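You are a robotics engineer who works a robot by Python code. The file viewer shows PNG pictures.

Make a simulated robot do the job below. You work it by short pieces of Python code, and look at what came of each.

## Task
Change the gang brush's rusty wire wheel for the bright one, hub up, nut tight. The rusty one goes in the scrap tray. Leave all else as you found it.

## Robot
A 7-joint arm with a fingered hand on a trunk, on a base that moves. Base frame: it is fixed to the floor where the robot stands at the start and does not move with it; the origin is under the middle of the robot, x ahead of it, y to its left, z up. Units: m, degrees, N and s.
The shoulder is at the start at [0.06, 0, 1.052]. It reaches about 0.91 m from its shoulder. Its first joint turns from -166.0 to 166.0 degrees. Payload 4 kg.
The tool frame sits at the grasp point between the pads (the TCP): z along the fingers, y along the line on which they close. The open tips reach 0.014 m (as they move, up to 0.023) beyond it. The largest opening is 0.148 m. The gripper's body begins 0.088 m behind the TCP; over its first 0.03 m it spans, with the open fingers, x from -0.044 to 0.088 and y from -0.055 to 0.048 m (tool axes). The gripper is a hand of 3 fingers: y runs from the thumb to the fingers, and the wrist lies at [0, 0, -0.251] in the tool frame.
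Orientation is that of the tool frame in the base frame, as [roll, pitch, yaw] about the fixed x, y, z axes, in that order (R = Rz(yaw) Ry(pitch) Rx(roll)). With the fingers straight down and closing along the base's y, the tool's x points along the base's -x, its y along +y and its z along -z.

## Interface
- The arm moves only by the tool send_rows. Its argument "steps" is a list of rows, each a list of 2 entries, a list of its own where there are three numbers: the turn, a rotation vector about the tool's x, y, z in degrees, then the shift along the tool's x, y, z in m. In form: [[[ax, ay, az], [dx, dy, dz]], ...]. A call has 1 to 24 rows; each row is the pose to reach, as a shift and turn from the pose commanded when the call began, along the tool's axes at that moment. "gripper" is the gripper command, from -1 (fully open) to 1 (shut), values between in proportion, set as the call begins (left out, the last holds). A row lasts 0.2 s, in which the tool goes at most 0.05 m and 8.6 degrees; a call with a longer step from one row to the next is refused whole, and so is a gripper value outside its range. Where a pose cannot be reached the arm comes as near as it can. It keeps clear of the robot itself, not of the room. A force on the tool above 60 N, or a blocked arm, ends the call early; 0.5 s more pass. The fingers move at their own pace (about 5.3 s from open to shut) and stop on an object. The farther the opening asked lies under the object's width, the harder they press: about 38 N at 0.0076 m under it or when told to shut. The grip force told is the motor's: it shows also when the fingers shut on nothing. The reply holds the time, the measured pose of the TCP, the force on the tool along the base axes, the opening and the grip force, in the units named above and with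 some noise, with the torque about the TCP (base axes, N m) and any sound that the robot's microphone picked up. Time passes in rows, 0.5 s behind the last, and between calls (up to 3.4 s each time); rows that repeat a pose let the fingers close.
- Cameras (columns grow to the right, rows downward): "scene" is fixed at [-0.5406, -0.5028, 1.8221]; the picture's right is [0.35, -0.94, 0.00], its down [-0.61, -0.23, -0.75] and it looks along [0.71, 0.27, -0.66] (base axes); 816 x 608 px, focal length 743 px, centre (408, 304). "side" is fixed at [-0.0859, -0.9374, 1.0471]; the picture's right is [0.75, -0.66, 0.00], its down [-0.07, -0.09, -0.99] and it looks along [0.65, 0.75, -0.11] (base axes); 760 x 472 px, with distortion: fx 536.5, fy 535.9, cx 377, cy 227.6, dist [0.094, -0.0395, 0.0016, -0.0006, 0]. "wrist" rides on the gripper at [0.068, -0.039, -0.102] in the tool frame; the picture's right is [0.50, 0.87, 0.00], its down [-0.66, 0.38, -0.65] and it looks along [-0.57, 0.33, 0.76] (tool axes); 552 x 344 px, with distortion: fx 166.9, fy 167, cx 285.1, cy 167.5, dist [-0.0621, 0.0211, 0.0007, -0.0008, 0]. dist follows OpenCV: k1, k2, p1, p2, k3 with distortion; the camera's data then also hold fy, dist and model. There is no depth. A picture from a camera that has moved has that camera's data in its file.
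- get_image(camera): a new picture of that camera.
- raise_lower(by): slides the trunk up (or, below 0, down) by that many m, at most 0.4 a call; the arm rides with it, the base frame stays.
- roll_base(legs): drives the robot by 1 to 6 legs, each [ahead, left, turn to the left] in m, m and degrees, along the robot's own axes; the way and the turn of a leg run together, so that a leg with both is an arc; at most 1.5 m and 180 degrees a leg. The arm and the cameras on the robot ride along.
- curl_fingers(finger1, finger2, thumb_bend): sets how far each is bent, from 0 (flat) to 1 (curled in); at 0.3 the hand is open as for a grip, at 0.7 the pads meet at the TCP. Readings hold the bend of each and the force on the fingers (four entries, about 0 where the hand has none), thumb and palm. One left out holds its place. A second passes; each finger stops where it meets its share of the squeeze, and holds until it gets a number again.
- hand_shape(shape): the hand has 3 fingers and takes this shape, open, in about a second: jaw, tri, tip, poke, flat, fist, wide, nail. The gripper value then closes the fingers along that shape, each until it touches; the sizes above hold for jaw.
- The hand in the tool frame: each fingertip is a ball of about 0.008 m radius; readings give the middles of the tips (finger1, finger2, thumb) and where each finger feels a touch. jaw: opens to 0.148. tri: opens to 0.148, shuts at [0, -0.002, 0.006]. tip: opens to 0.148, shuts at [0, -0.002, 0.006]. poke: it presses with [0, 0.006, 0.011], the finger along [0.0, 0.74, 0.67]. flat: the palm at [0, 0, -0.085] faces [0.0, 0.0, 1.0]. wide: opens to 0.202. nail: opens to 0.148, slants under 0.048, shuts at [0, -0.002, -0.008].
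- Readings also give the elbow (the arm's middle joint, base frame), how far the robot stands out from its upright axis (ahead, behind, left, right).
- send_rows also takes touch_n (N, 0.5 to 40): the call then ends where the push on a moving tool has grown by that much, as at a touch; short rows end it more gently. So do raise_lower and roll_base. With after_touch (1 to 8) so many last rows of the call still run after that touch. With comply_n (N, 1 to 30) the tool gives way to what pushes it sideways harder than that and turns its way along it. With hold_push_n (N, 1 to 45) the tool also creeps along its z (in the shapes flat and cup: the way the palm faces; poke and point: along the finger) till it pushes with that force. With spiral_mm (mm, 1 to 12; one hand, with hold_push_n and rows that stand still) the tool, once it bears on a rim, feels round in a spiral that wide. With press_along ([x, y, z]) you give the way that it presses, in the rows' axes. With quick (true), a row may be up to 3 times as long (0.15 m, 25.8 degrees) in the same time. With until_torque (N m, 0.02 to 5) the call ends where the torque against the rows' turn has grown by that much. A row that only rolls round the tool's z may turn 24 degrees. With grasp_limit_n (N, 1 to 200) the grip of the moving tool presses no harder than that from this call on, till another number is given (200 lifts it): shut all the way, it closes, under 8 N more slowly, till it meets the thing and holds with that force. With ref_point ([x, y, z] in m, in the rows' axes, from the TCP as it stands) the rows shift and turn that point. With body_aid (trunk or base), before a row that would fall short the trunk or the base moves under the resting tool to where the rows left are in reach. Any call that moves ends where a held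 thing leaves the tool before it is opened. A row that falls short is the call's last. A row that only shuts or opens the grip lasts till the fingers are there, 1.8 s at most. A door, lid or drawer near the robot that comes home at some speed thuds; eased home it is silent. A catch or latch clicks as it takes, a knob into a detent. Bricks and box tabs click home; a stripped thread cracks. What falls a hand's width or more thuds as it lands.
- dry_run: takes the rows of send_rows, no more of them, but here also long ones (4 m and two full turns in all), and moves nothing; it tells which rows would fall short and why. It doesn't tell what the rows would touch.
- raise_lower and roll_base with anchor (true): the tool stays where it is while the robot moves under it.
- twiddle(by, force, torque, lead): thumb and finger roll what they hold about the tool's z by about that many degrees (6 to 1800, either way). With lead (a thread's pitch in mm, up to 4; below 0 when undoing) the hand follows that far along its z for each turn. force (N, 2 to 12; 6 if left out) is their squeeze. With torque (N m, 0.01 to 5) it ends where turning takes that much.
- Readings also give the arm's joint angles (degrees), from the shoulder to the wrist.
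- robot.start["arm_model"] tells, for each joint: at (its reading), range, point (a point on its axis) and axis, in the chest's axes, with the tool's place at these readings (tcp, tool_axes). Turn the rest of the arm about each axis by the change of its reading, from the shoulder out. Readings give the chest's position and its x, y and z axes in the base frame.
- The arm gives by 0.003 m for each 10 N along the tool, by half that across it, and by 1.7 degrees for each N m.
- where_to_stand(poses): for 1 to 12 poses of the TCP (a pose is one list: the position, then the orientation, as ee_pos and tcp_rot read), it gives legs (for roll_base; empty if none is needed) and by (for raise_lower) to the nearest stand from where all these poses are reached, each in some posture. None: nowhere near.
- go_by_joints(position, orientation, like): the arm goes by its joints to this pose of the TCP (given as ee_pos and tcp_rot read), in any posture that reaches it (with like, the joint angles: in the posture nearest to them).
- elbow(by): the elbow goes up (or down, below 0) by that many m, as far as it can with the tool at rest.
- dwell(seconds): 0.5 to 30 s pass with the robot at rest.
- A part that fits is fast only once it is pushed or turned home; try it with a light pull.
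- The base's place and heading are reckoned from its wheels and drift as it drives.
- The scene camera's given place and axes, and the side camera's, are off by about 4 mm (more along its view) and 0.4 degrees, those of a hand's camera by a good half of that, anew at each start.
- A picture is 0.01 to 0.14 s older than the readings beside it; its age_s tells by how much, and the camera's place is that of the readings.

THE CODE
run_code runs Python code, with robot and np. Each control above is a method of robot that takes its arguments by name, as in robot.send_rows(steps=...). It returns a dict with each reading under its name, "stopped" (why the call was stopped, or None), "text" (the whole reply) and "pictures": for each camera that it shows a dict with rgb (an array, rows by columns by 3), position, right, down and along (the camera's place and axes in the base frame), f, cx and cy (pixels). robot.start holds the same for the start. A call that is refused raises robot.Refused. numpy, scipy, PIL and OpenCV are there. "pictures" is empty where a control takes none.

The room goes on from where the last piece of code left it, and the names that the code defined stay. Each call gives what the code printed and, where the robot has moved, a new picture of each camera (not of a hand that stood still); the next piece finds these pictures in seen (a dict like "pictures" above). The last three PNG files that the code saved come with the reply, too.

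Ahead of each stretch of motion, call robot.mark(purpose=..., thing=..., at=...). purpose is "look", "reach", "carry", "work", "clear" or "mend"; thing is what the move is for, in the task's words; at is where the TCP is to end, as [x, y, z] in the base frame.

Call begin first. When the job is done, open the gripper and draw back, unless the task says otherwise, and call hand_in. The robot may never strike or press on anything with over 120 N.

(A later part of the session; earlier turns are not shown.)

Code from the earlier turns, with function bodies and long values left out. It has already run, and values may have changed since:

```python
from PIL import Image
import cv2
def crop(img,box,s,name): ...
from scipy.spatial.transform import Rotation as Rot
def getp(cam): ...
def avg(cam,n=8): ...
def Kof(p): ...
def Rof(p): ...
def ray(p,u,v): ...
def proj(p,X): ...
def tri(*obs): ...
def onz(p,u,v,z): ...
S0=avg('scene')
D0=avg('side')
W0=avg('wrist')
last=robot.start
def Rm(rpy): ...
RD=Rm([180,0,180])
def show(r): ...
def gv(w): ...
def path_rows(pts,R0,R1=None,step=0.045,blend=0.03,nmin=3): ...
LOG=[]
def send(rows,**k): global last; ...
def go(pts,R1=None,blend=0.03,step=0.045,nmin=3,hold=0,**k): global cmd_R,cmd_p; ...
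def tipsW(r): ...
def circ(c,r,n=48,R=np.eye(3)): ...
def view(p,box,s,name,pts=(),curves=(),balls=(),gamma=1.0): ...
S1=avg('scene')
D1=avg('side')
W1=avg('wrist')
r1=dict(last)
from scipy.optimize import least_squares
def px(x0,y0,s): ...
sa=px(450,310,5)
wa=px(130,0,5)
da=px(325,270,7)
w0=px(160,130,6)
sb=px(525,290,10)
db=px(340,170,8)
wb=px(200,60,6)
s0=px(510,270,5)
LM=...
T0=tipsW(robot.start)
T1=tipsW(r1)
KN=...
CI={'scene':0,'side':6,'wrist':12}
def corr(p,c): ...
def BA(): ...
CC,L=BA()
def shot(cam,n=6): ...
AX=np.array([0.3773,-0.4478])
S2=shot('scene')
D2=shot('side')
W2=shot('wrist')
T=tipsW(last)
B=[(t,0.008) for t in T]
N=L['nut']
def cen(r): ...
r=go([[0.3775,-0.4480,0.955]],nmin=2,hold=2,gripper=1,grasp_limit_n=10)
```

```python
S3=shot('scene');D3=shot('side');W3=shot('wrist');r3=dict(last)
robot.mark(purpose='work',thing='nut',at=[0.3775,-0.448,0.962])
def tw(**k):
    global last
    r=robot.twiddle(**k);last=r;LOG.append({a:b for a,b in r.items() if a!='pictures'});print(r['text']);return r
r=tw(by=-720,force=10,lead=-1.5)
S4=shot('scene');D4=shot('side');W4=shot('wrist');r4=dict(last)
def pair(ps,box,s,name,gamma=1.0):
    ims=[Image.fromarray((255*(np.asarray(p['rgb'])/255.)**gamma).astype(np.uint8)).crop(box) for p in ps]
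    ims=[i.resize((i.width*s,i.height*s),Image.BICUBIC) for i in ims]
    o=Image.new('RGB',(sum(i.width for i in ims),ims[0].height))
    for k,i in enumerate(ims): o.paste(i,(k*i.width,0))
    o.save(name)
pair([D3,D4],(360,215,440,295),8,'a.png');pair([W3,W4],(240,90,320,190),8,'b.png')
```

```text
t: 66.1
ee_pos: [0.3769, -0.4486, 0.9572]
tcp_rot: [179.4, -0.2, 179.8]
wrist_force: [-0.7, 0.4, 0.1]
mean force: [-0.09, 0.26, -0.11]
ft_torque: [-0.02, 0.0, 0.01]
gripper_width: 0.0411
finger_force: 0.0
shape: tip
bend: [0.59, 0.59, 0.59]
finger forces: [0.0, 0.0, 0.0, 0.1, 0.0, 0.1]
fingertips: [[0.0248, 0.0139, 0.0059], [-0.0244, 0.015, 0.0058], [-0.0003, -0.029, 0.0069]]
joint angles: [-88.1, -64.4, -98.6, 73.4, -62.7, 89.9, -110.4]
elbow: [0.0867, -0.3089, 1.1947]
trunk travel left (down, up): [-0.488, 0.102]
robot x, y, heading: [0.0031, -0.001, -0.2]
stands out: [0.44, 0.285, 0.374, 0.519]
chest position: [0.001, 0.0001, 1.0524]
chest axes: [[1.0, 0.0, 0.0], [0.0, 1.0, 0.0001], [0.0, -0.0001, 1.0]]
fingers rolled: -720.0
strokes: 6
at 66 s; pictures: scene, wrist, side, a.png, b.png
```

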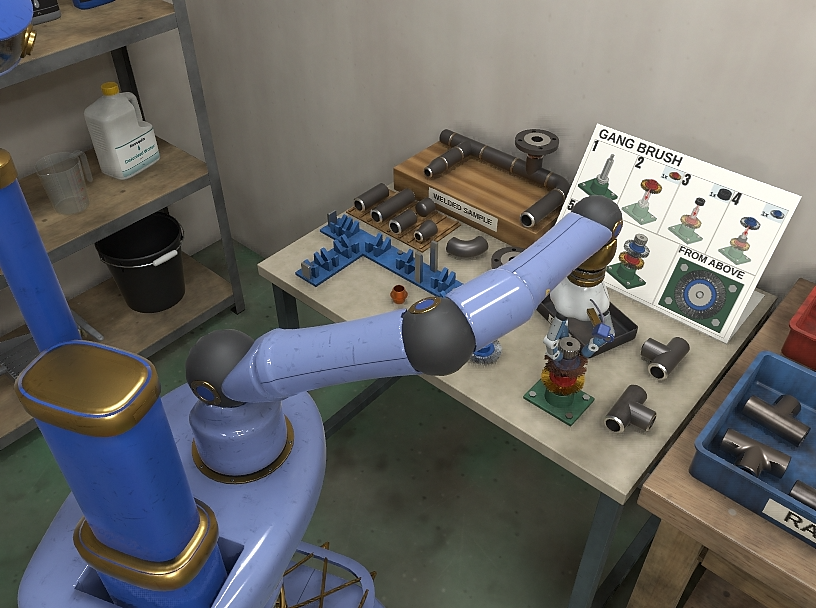

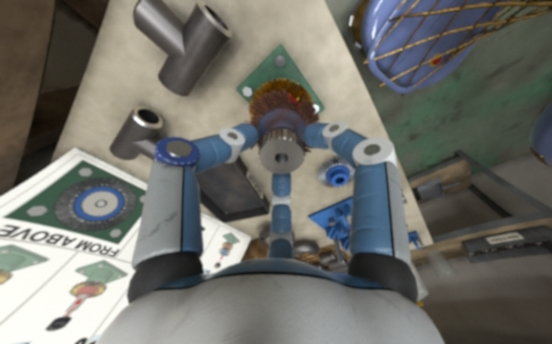

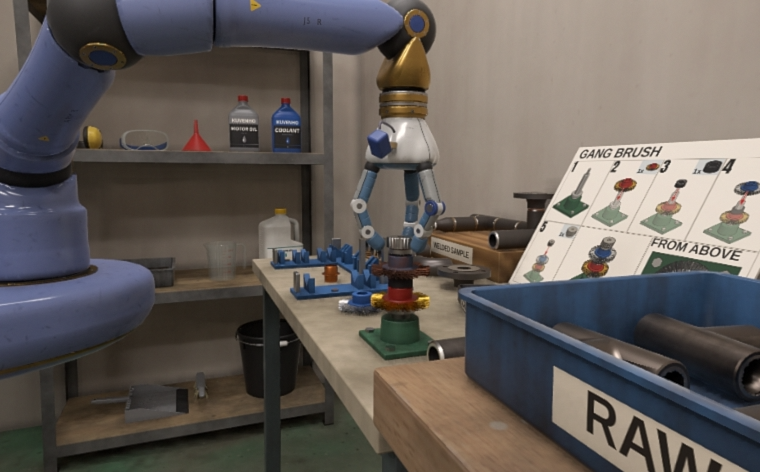

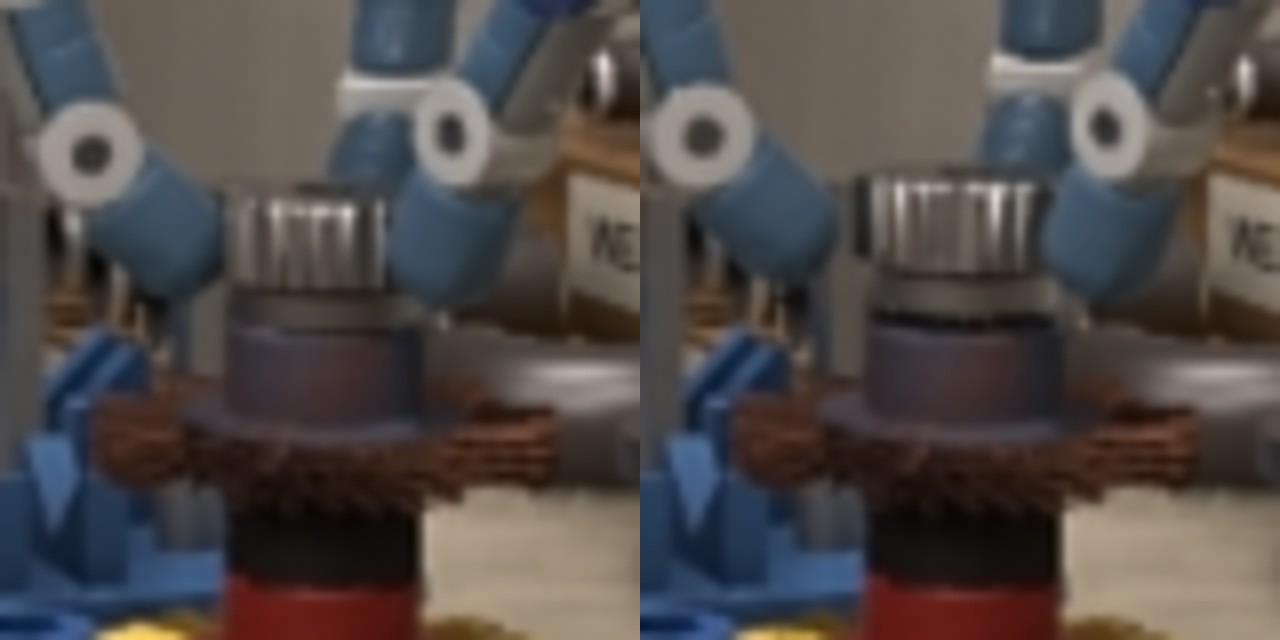

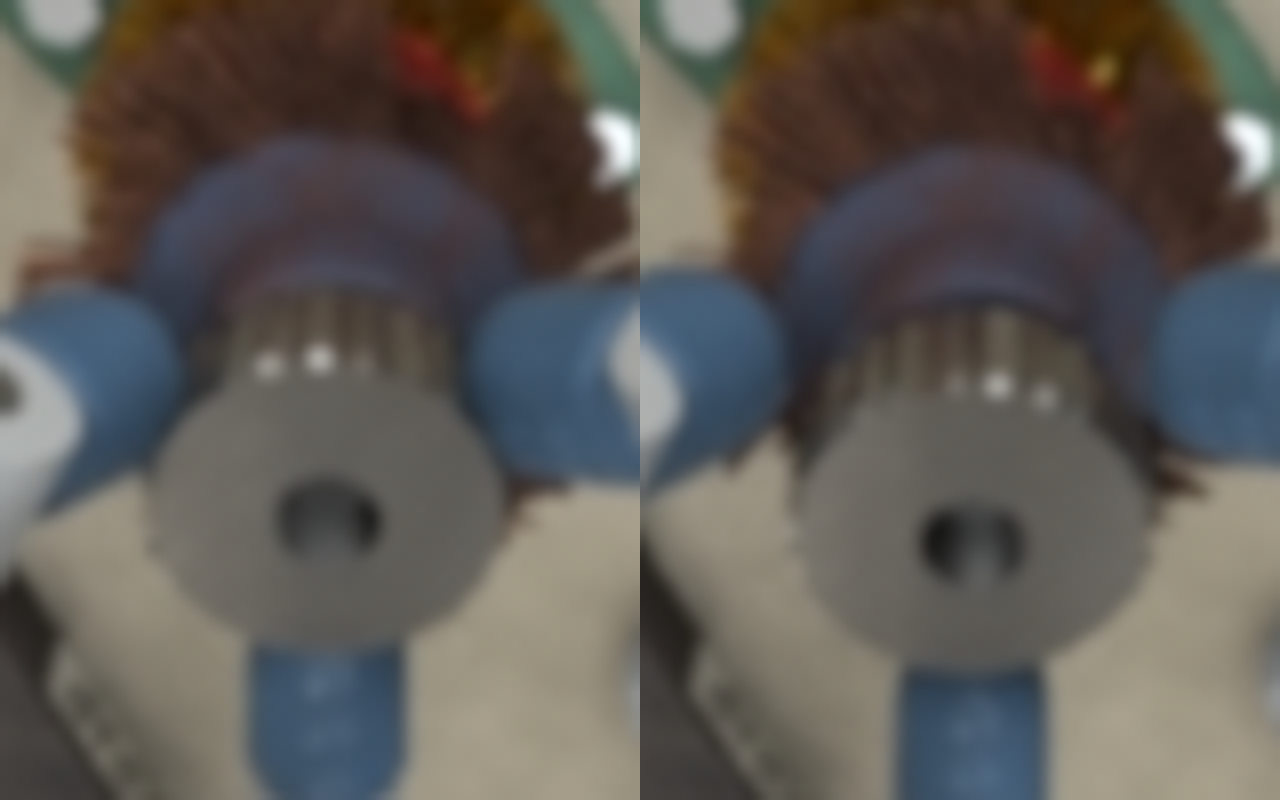

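```python
robot.mark(purpose='work',thing='nut',at=[0.377,-0.4485,0.965])
r=tw(by=-1800,force=10,lead=-1.5)
S5=shot('scene');D5=shot('side');W5=shot('wrist');r5=dict(last)
pair([D4,D5],(360,205,440,295),8,'a.png');pair([W4,W5],(240,90,320,190),8,'b.png')
```

```text
t: 127.1
ee_pos: [0.377, -0.4497, 0.9663]
tcp_rot: [179.5, 0.2, -139.6]
wrist_force: [0.0, 0.9, -1.2]
ft_torque: [0.01, -0.02, 0.03]
gripper_width: 0.0305
finger_force: 10.0
shape: tip
bend: [0.62, 0.62, 0.61]
finger forces: [9.1, 9.0, 0.1, 0.1, 8.6, 0.1]
fingertips: [[0.0197, 0.0116, 0.0059], [-0.02, 0.0117, 0.0064], [0.0007, -0.0224, 0.0062]]
touch: [[0.0148, 0.0078, 0.0058], [-0.0148, 0.0092, 0.0058], [0.0006, -0.0168, 0.0058]]
joint angles: [-88.0, -67.5, -93.0, 72.3, -67.3, 94.4, -149.9]
elbow: [0.0869, -0.3125, 1.1791]
trunk travel left (down, up): [-0.488, 0.102]
robot x, y, heading: [0.0031, -0.001, -0.2]
stands out: [0.428, 0.285, 0.374, 0.555]
chest position: [0.0011, -0.0, 1.0524]
chest axes: [[1.0, 0.0, -0.0001], [0.0, 1.0, 0.0002], [0.0001, -0.0002, 1.0]]
fingers rolled: -940.0
strokes: 6
stopped: it has come off its thread and is still held
at 127 s; pictures: scene, wrist, side, a.png, b.png
```

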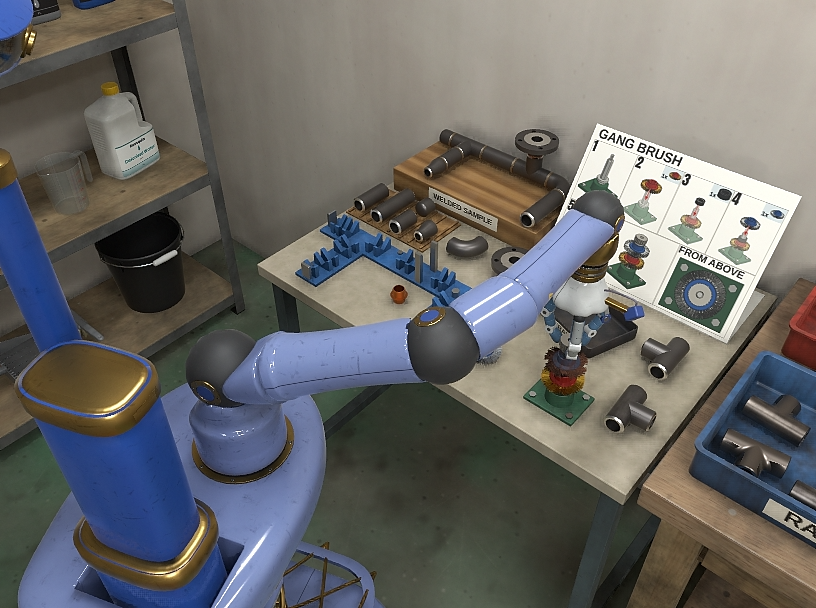

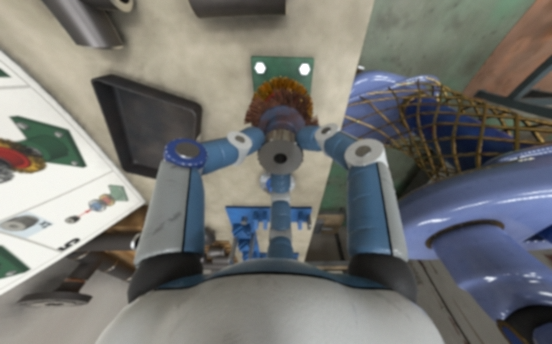

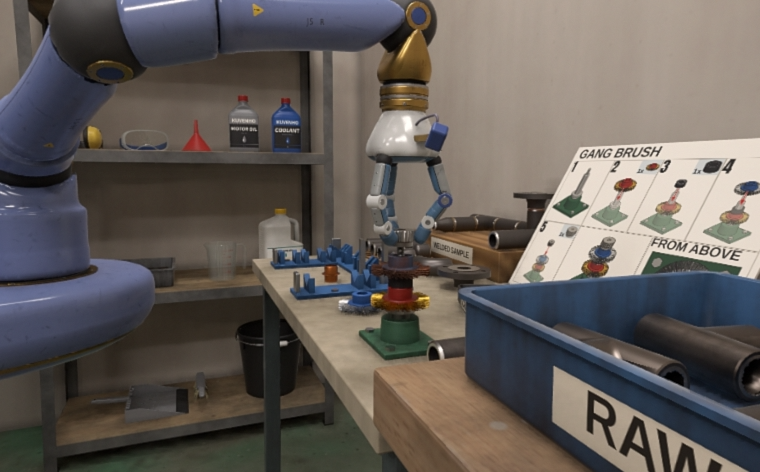

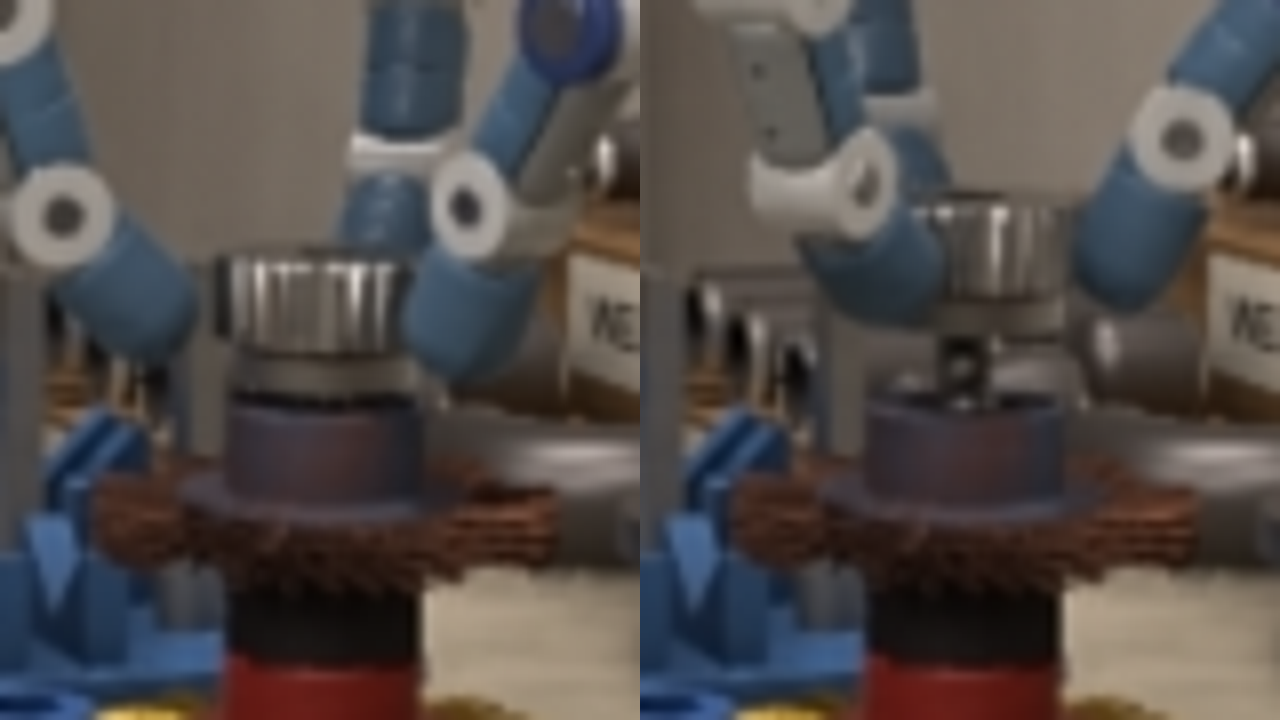

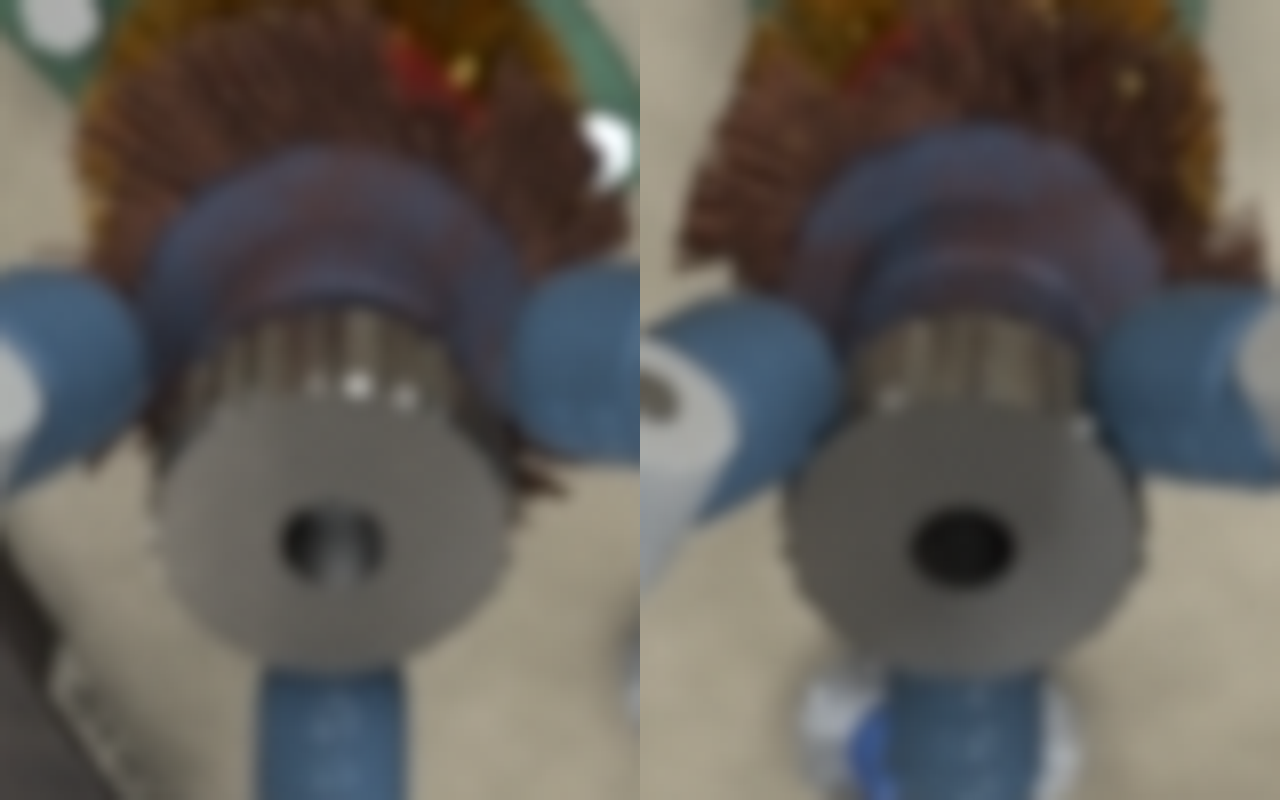

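```python
cmd_p=np.array([0.3768,-0.4492,0.9661]);cmd_R=Rm(last['tcp_rot'])
NP=np.array([0.357,-0.317])
robot.mark(purpose='carry',thing='nut',at=[*NP,0.838])
go([[0.3768,-0.4492,1.005],[*NP,1.005],[*NP,0.846]],RD,blend=[0.022,0.06],step=0.028)
r=go([[*NP,0.832]],step=0.003,touch_n=2.5)
D6=shot('side');W6=shot('wrist');S6=shot('scene');r6=dict(last)
view(D6,(270,250,400,350),8,'a.png')
view(S6,(540,325,600,385),16,'b.png')
view(D6,(365,225,435,285),14,'c.png')
```

```text
t: 131.0
ee_pos: [0.3562, -0.3177, 0.8453]
tcp_rot: [179.8, 0.1, -179.9]
wrist_force: [0.5, 0.1, -1.2]
ft_torque: [0.01, 0.02, 0.0]
gripper_width: 0.0305
finger_force: 10.2
shape: tip
bend: [0.62, 0.62, 0.61]
finger forces: [9.1, 9.0, 0.0, 0.0, 8.6, 0.0]
fingertips: [[0.0197, 0.0116, 0.0059], [-0.02, 0.0117, 0.0064], [0.0007, -0.0224, 0.0062]]
touch: [[0.015, 0.0074, 0.006], [-0.015, 0.0088, 0.0059], [-0.0002, -0.0171, 0.0062]]
joint angles: [-80.6, -64.3, -102.5, 110.4, -68.8, 70.3, -85.8]
elbow: [0.0439, -0.3051, 1.1917]
joints allow a turn about the tool's z of: [280.0, -90.0]
trunk travel left (down, up): [-0.488, 0.102]
robot x, y, heading: [0.0031, -0.001, -0.2]
stands out: [0.417, 0.285, 0.374, 0.396]
chest position: [-0.0002, -0.0004, 1.0534]
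chest axes: [[1.0, 0.0, -0.0001], [0.0, 1.0, 0.0002], [0.0001, -0.0002, 1.0]]
t: 132.8
ee_pos: [0.3571, -0.3191, 0.8364]
tcp_rot: [179.8, 0.1, -179.8]
wrist_force: [-0.4, 0.8, -0.8]
ft_torque: [0.0, 0.0, 0.03]
gripper_width: 0.031
finger_force: 9.9
shape: tip
bend: [0.62, 0.62, 0.61]
finger forces: [9.7, 9.0, 0.0, 0.0, 8.9, 0.1]
fingertips: [[0.0197, 0.0116, 0.0059], [-0.02, 0.0117, 0.0064], [0.0007, -0.0224, 0.0062]]
touch: [[0.0149, 0.008, 0.0059], [-0.016, 0.0084, 0.0057], [0.0001, -0.0176, 0.0047]]
joint angles: [-80.9, -64.9, -103.5, 110.5, -69.7, 69.6, -85.4]
elbow: [0.0465, -0.3096, 1.1871]
joints allow a turn about the tool's z of: [280.0, -90.0]
trunk travel left (down, up): [-0.489, 0.101]
robot x, y, heading: [0.0031, -0.001, -0.2]
stands out: [0.417, 0.285, 0.374, 0.397]
chest position: [-0.0003, -0.0003, 1.0534]
chest axes: [[1.0, 0.0, 0.0], [0.0, 1.0, 0.0001], [0.0, -0.0001, 1.0]]
stopped in row 7: the force on the tool changed by as much as was asked; the commanded pose now lies on the row's line, as far along as the tool got
at 133 s; pictures: scene, wrist, side, a.png, b.png, c.png
```

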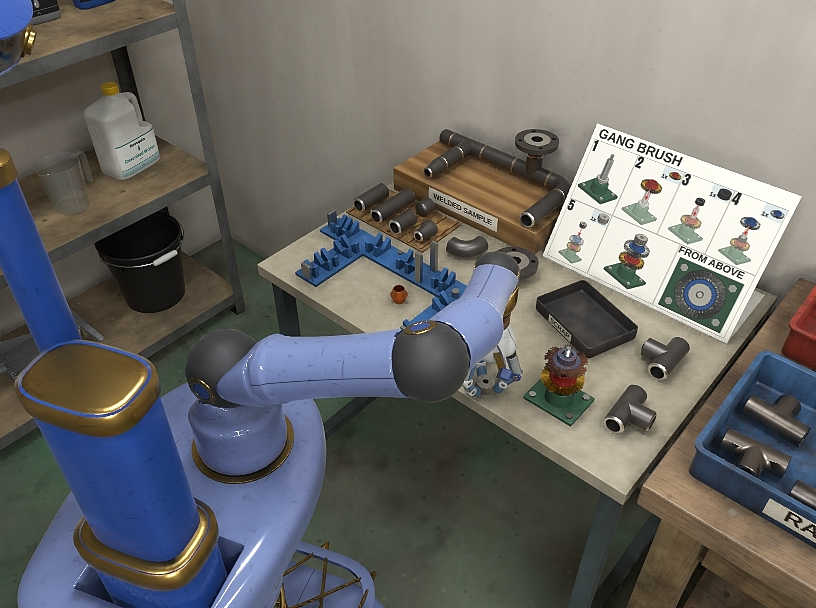

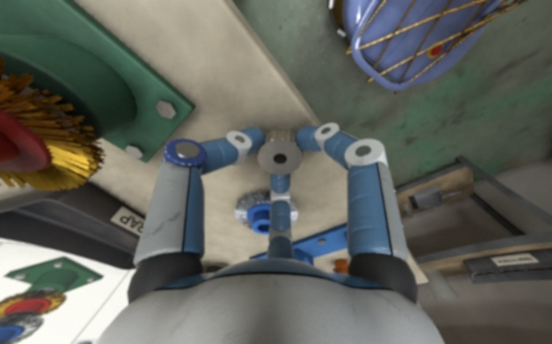

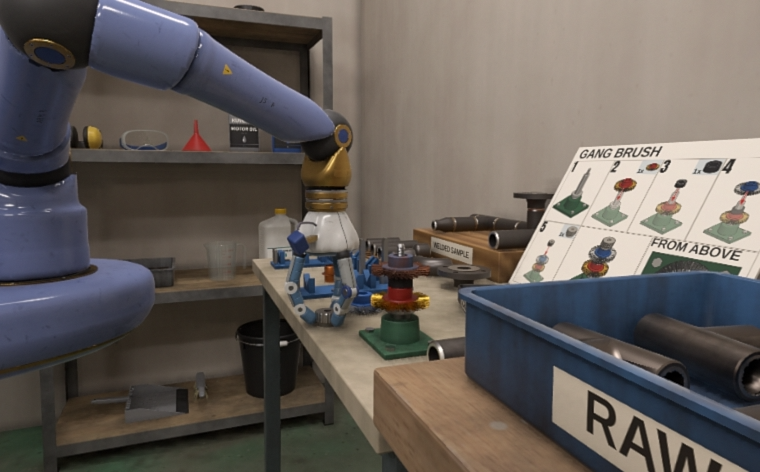

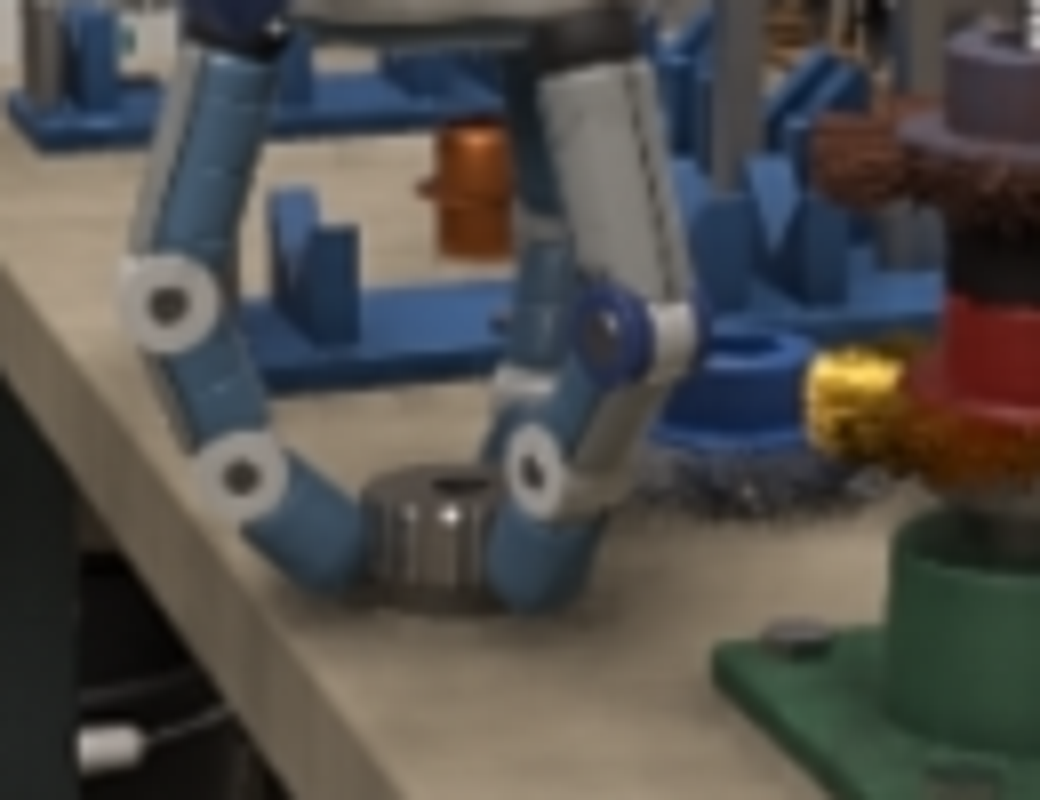

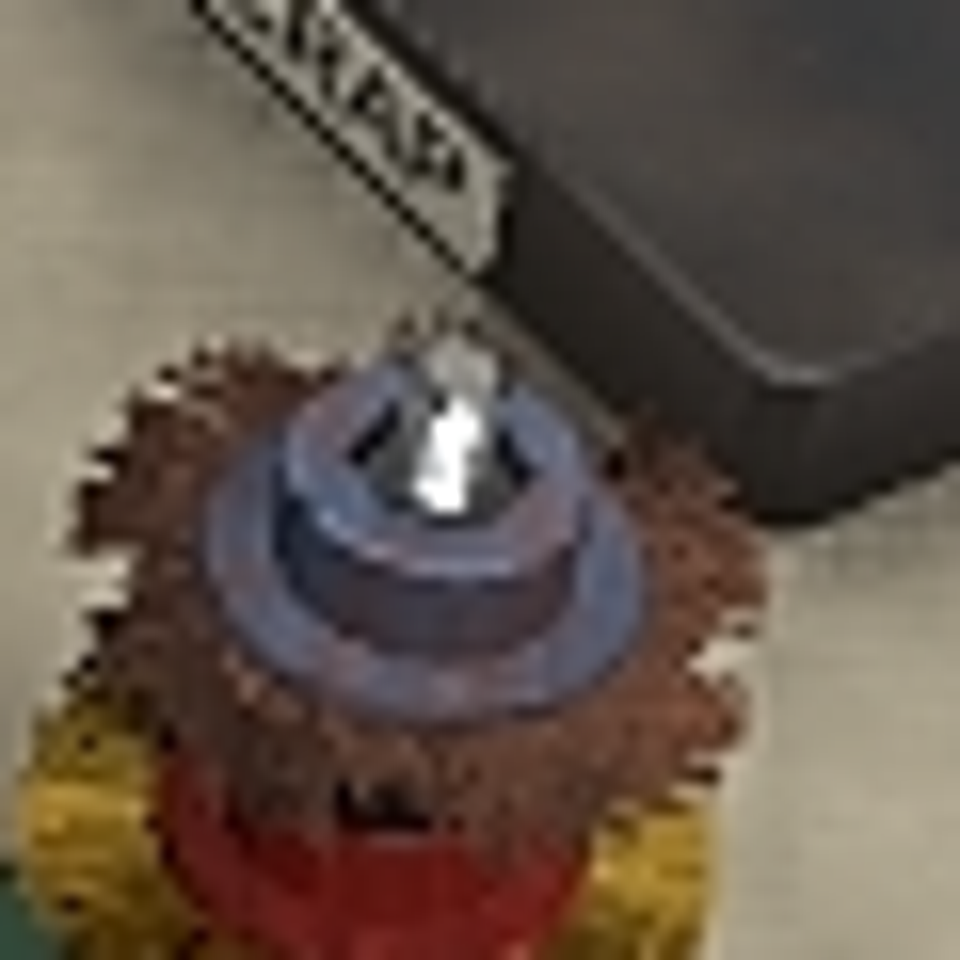

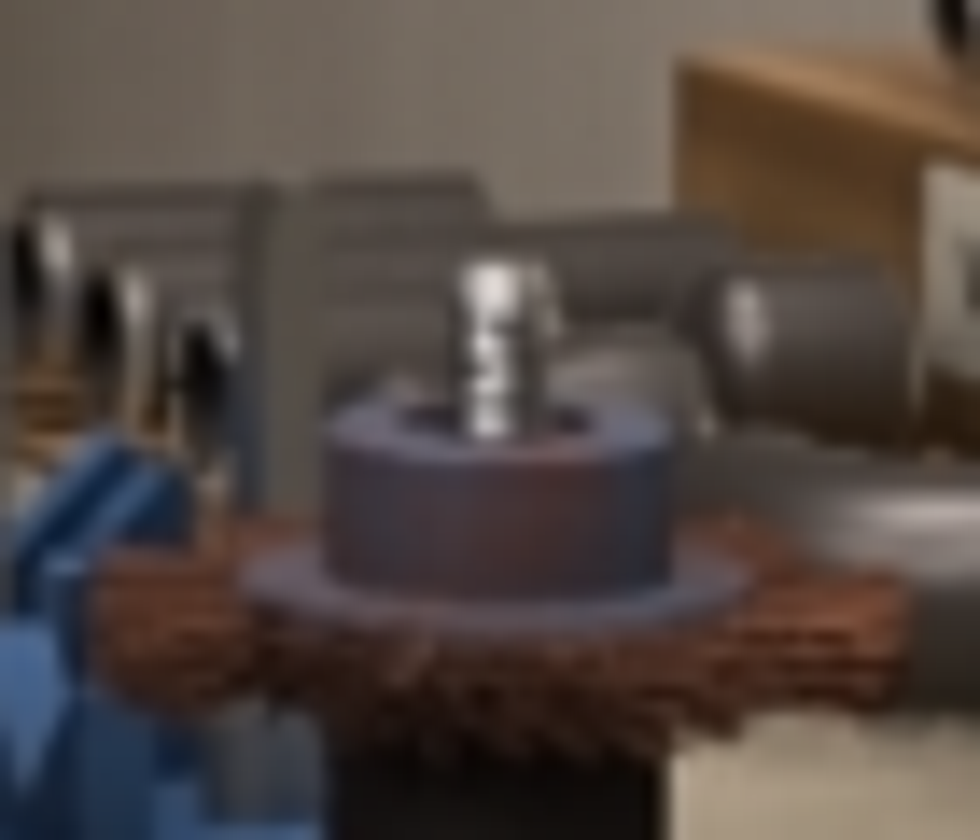

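```python
def zaxis(p,u,v,xy):
    o,d=ray(p,u,v);t=(np.array(xy)-o[:2])@d[:2]/(d[:2]@d[:2]);return o+t*d
dc=px(365,225,14)
for n,(x,y) in dict(stud=(500,262),hubtop=(500,422),flange=(497,580),wheelbot=(497,700)).items(): print(n,zaxis(D6,*dc(x,y),L['nut'][:2]))
cmd_p=np.array([*NP,0.8366]); NUTZ=0.8366
AX=np.array([0.3768,-0.4482])
robot.mark(purpose='clear',thing='nut',at=[*NP,0.8366])
send([[[0,0,0],[0,0,0]]],gripper=gv(0.048))
robot.mark(purpose='reach',thing='rusty wire wheel',at=[*AX,0.938])
go([[*NP,0.995],[*AX,0.995],[*AX,0.95]],blend=[0.05,0.03],step=0.035)
D7=shot('side');W7=shot('wrist',12);S7=shot('scene');r7=dict(last)
view(W7,(245,105,315,175),14,'a.png',gamma=0.7)
view(D7,(350,210,450,290),10,'b.png',balls=[(t,0.008) for t in tipsW(last)])
```

```text
stud [ 0.3772 -0.4481  0.9508]
hubtop [ 0.3774 -0.4482  0.9362]
flange [ 0.3773 -0.4482  0.9216]
wheelbot [ 0.3774 -0.4483  0.9106]
t: 134.1
ee_pos: [0.3571, -0.3191, 0.8361]
tcp_rot: [179.8, 0.1, -179.8]
wrist_force: [0.0, 1.1, 0.2]
mean force: [0.19, 0.1, 0.04]
ft_torque: [0.02, 0.02, -0.01]
gripper_width: 0.0468
finger_force: 0.1
shape: tip
bend: [0.57, 0.57, 0.57]
finger forces: [0.2, 0.0, 0.1, 0.1, 0.0, 0.0]
fingertips: [[0.0287, 0.0161, 0.0064], [-0.0284, 0.0153, 0.0062], [-0.0003, -0.032, 0.006]]
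joint angles: [-80.9, -64.9, -103.5, 110.5, -69.7, 69.6, -85.4]
elbow: [0.0465, -0.3096, 1.1871]
joints allow a turn about the tool's z of: [280.0, -90.0]
trunk travel left (down, up): [-0.489, 0.101]
robot x, y, heading: [0.0031, -0.001, -0.2]
stands out: [0.421, 0.285, 0.374, 0.397]
chest position: [-0.0003, -0.0003, 1.0534]
chest axes: [[1.0, 0.0, 0.0], [0.0, 1.0, 0.0001], [0.0, -0.0001, 1.0]]
t: 137.4
ee_pos: [0.374, -0.4487, 0.9503]
tcp_rot: [179.8, 0.1, -179.8]
wrist_force: [-0.2, -0.2, 0.4]
ft_torque: [-0.02, -0.01, -0.01]
gripper_width: 0.0474
finger_force: 0.1
shape: tip
bend: [0.57, 0.57, 0.57]
finger forces: [0.0, 0.0, 0.0, 0.0, 0.1, 0.0]
fingertips: [[0.0287, 0.0161, 0.0064], [-0.0284, 0.0153, 0.0062], [-0.0003, -0.032, 0.006]]
joint angles: [-87.5, -64.0, -99.9, 75.0, -62.1, 87.9, -110.5]
elbow: [0.0841, -0.3063, 1.1942]
joints allow a turn about the tool's z of: [300.0, -60.0]
trunk travel left (down, up): [-0.489, 0.101]
robot x, y, heading: [0.0031, -0.001, -0.2]
stands out: [0.441, 0.285, 0.374, 0.52]
chest position: [-0.0003, -0.0003, 1.0534]
chest axes: [[1.0, 0.0, 0.0], [0.0, 1.0, 0.0001], [0.0, -0.0001, 1.0]]
at 137 s; pictures: scene, wrist, side, a.png, b.png
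```

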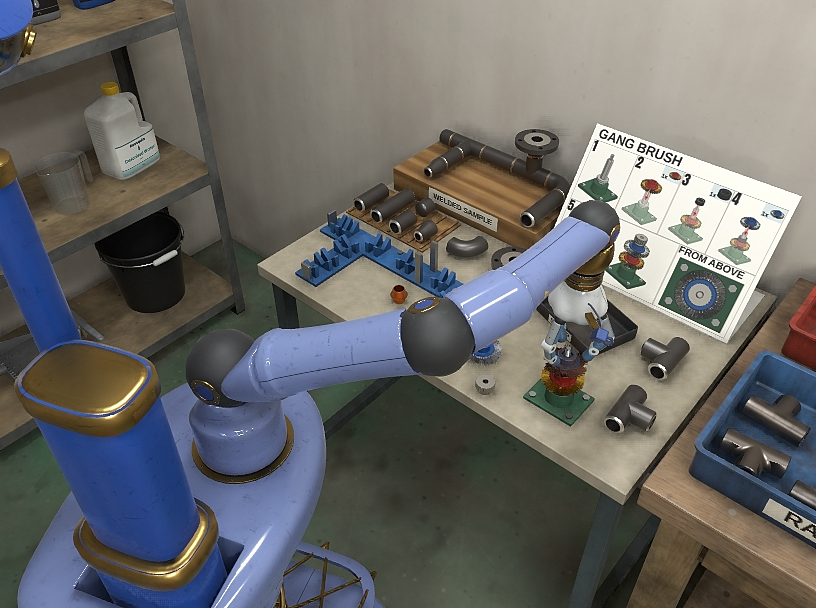

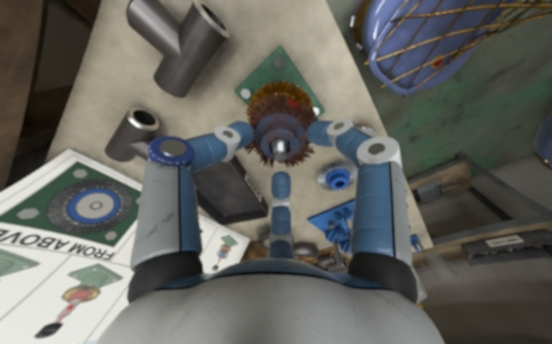

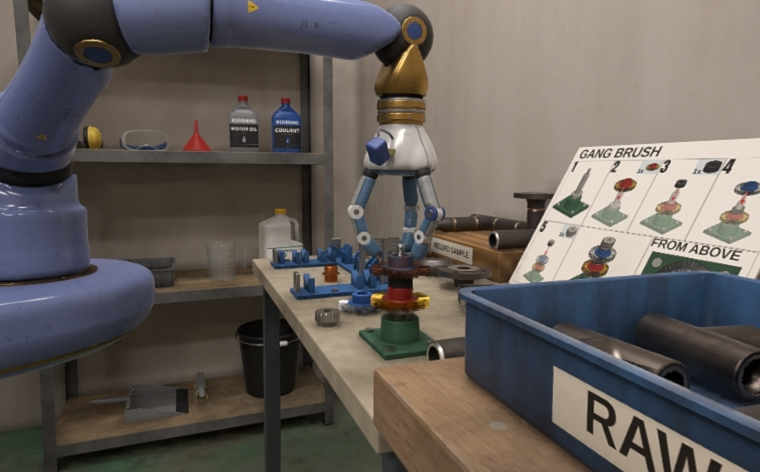

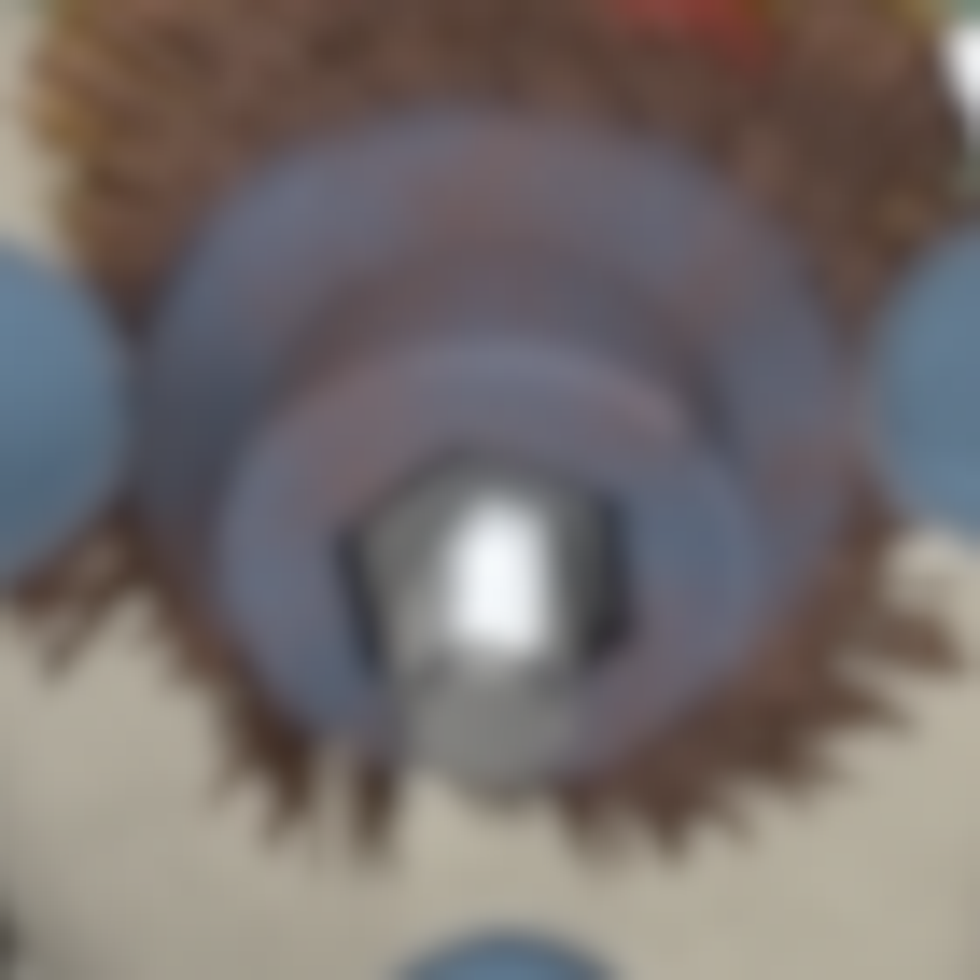

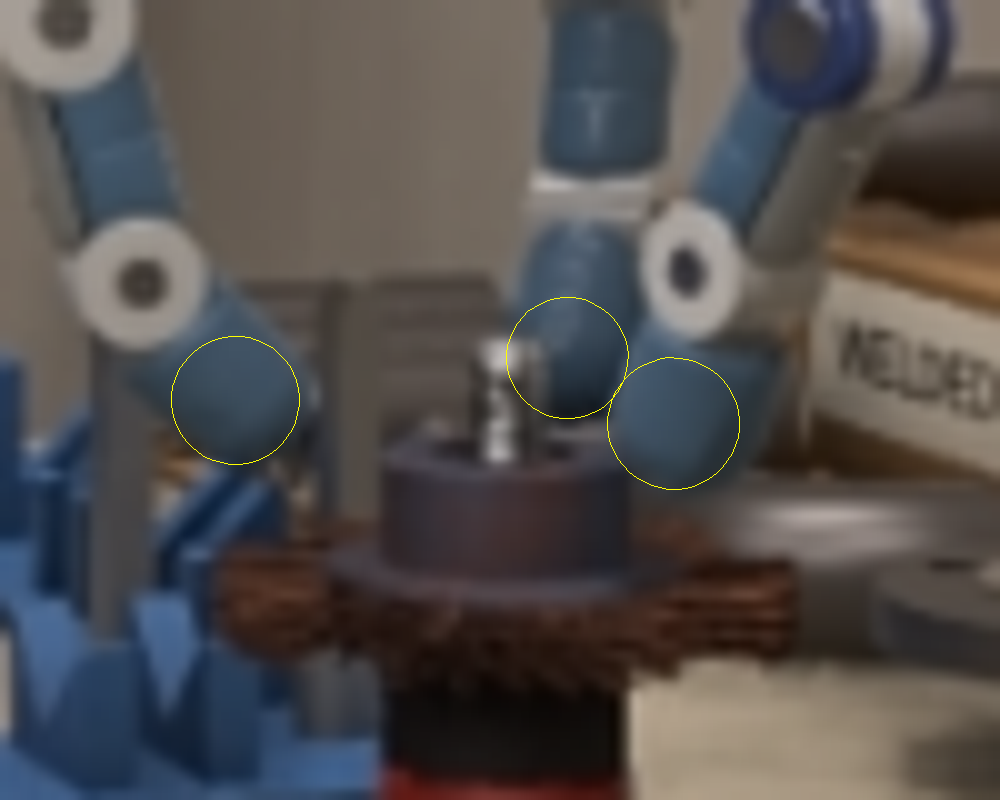

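```python
def rect(p,c,half=0.025,n=800,R=np.eye(3)):
    g=(np.arange(n)+.5)/n*2*half-half
    X,Y=np.meshgrid(g,-g);P3=np.array(c)+np.c_[X.ravel(),Y.ravel(),0*X.ravel()]@R.T
    uv=proj(p,P3).reshape(n,n,2).astype(np.float32)
    return cv2.remap(np.asarray(p['rgb'],np.float32),uv[...,0],uv[...,1],cv2.INTER_CUBIC).clip(0,255)
def hexpts(c,af,ang,R=np.eye(3)):
    a=np.radians(ang+60*np.arange(7));r=af/np.sqrt(3);return np.array(c)+np.c_[r*np.cos(a),r*np.sin(a),0*a]@R.T
wc=px(245,105,14)
V=np.array([onz(W7,*wc(x,y),0.9362) for x,y in [(330,535),(455,440),(618,490),(643,635)]])
def fithex(V):
    z=V[:,0]+1j*V[:,1];best=None
    for sg in (1,-1):
        A=np.c_[np.ones(len(z)),np.exp(sg*1j*np.pi/3*np.arange(len(z)))]
        s=np.linalg.lstsq(A,z,rcond=None)[0];e=np.abs(A@s-z).max()
        if best is None or e<best[-1]: best=(s[0],abs(s[1])*np.sqrt(3),np.degrees(np.angle(s[1]))%60,e)
    return best
print(fithex(V))
Image.fromarray(np.hstack([rect(W7,[*AX,0.9362],n=600),rect(S6,[*AX,0.9362],n=600)]).astype(np.uint8)).save('a.png')
cmd_p=np.array([0.3753,-0.4486,0.950])
AX=np.array([0.3767,-0.4484])
go([[*AX,0.9375]],step=0.008,gripper=gv(0.04))
r=send([[[0,0,0],[0,0,0]]]*2,gripper=1,grasp_limit_n=16);print(cen(r))
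D8=shot('side');W8=shot('wrist',12);S8=shot('scene');r8=dict(last)
view(W8,(245,110,315,180),14,'c.png',gamma=0.7)
view(D8,(350,210,450,290),10,'b.png',balls=[(t,0.008) for t in tipsW(last)])
```

```text
(np.complex128(0.3759367523422461-0.4488990209362374j), np.float64(0.01708696948363861), np.float64(39.759150656195345), np.float64(0.00020976721733305013))
t: 138.4
ee_pos: [0.3786, -0.4488, 0.9376]
tcp_rot: [179.8, 0.1, -179.8]
wrist_force: [1.0, -0.3, 0.1]
ft_torque: [0.03, -0.01, -0.03]
gripper_width: 0.0389
finger_force: 0.0
shape: tip
bend: [0.6, 0.6, 0.6]
finger forces: [0.0, 0.1, 0.0, 0.0, 0.0, 0.1]
fingertips: [[0.0227, 0.0134, 0.0064], [-0.0232, 0.013, 0.0055], [0.0, -0.0279, 0.0055]]
joint angles: [-87.8, -64.9, -100.7, 75.4, -62.9, 86.8, -110.1]
elbow: [0.0862, -0.309, 1.1899]
joints allow a turn about the tool's z of: [300.0, -60.0]
trunk travel left (down, up): [-0.489, 0.101]
robot x, y, heading: [0.0031, -0.001, -0.2]
stands out: [0.44, 0.285, 0.374, 0.518]
chest position: [-0.0003, -0.0003, 1.0534]
chest axes: [[1.0, 0.0, 0.0], [0.0, 1.0, 0.0001], [0.0, -0.0001, 1.0]]
t: 139.8
ee_pos: [0.3783, -0.4491, 0.9373]
tcp_rot: [179.8, 0.1, -179.9]
wrist_force: [-0.9, -0.7, 0.5]
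mean force: [-0.61, -0.49, 0.35]
ft_torque: [0.01, 0.0, -0.04]
gripper_width: 0.0258
finger_force: 11.5
shape: tip
bend: [0.63, 0.64, 0.63]
finger forces: [9.9, 8.1, 0.1, 0.0, 10.2, 0.1]
fingertips: [[0.0192, 0.0111, 0.0061], [-0.0173, 0.0099, 0.0048], [0.0003, -0.0199, 0.006]]
touch: [[0.0149, 0.0068, 0.0053], [-0.0122, 0.0092, 0.0047], [-0.001, -0.0149, 0.0058]]
joint angles: [-87.8, -64.9, -100.7, 75.5, -62.9, 86.7, -110.0]
elbow: [0.0862, -0.309, 1.1899]
joints allow a turn about the tool's z of: [300.0, -60.0]
trunk travel left (down, up): [-0.489, 0.101]
robot x, y, heading: [0.0031, -0.001, -0.2]
stands out: [0.436, 0.285, 0.374, 0.513]
chest position: [-0.0003, -0.0005, 1.0534]
chest axes: [[1.0, -0.0001, 0.0], [0.0001, 1.0, 0.0002], [0.0, -0.0002, 1.0]]
(array([0.0013, 0.0008]), np.float64(0.020692876047473652))
at 140 s; pictures: scene, wrist, side, a.png, c.png, b.png
```

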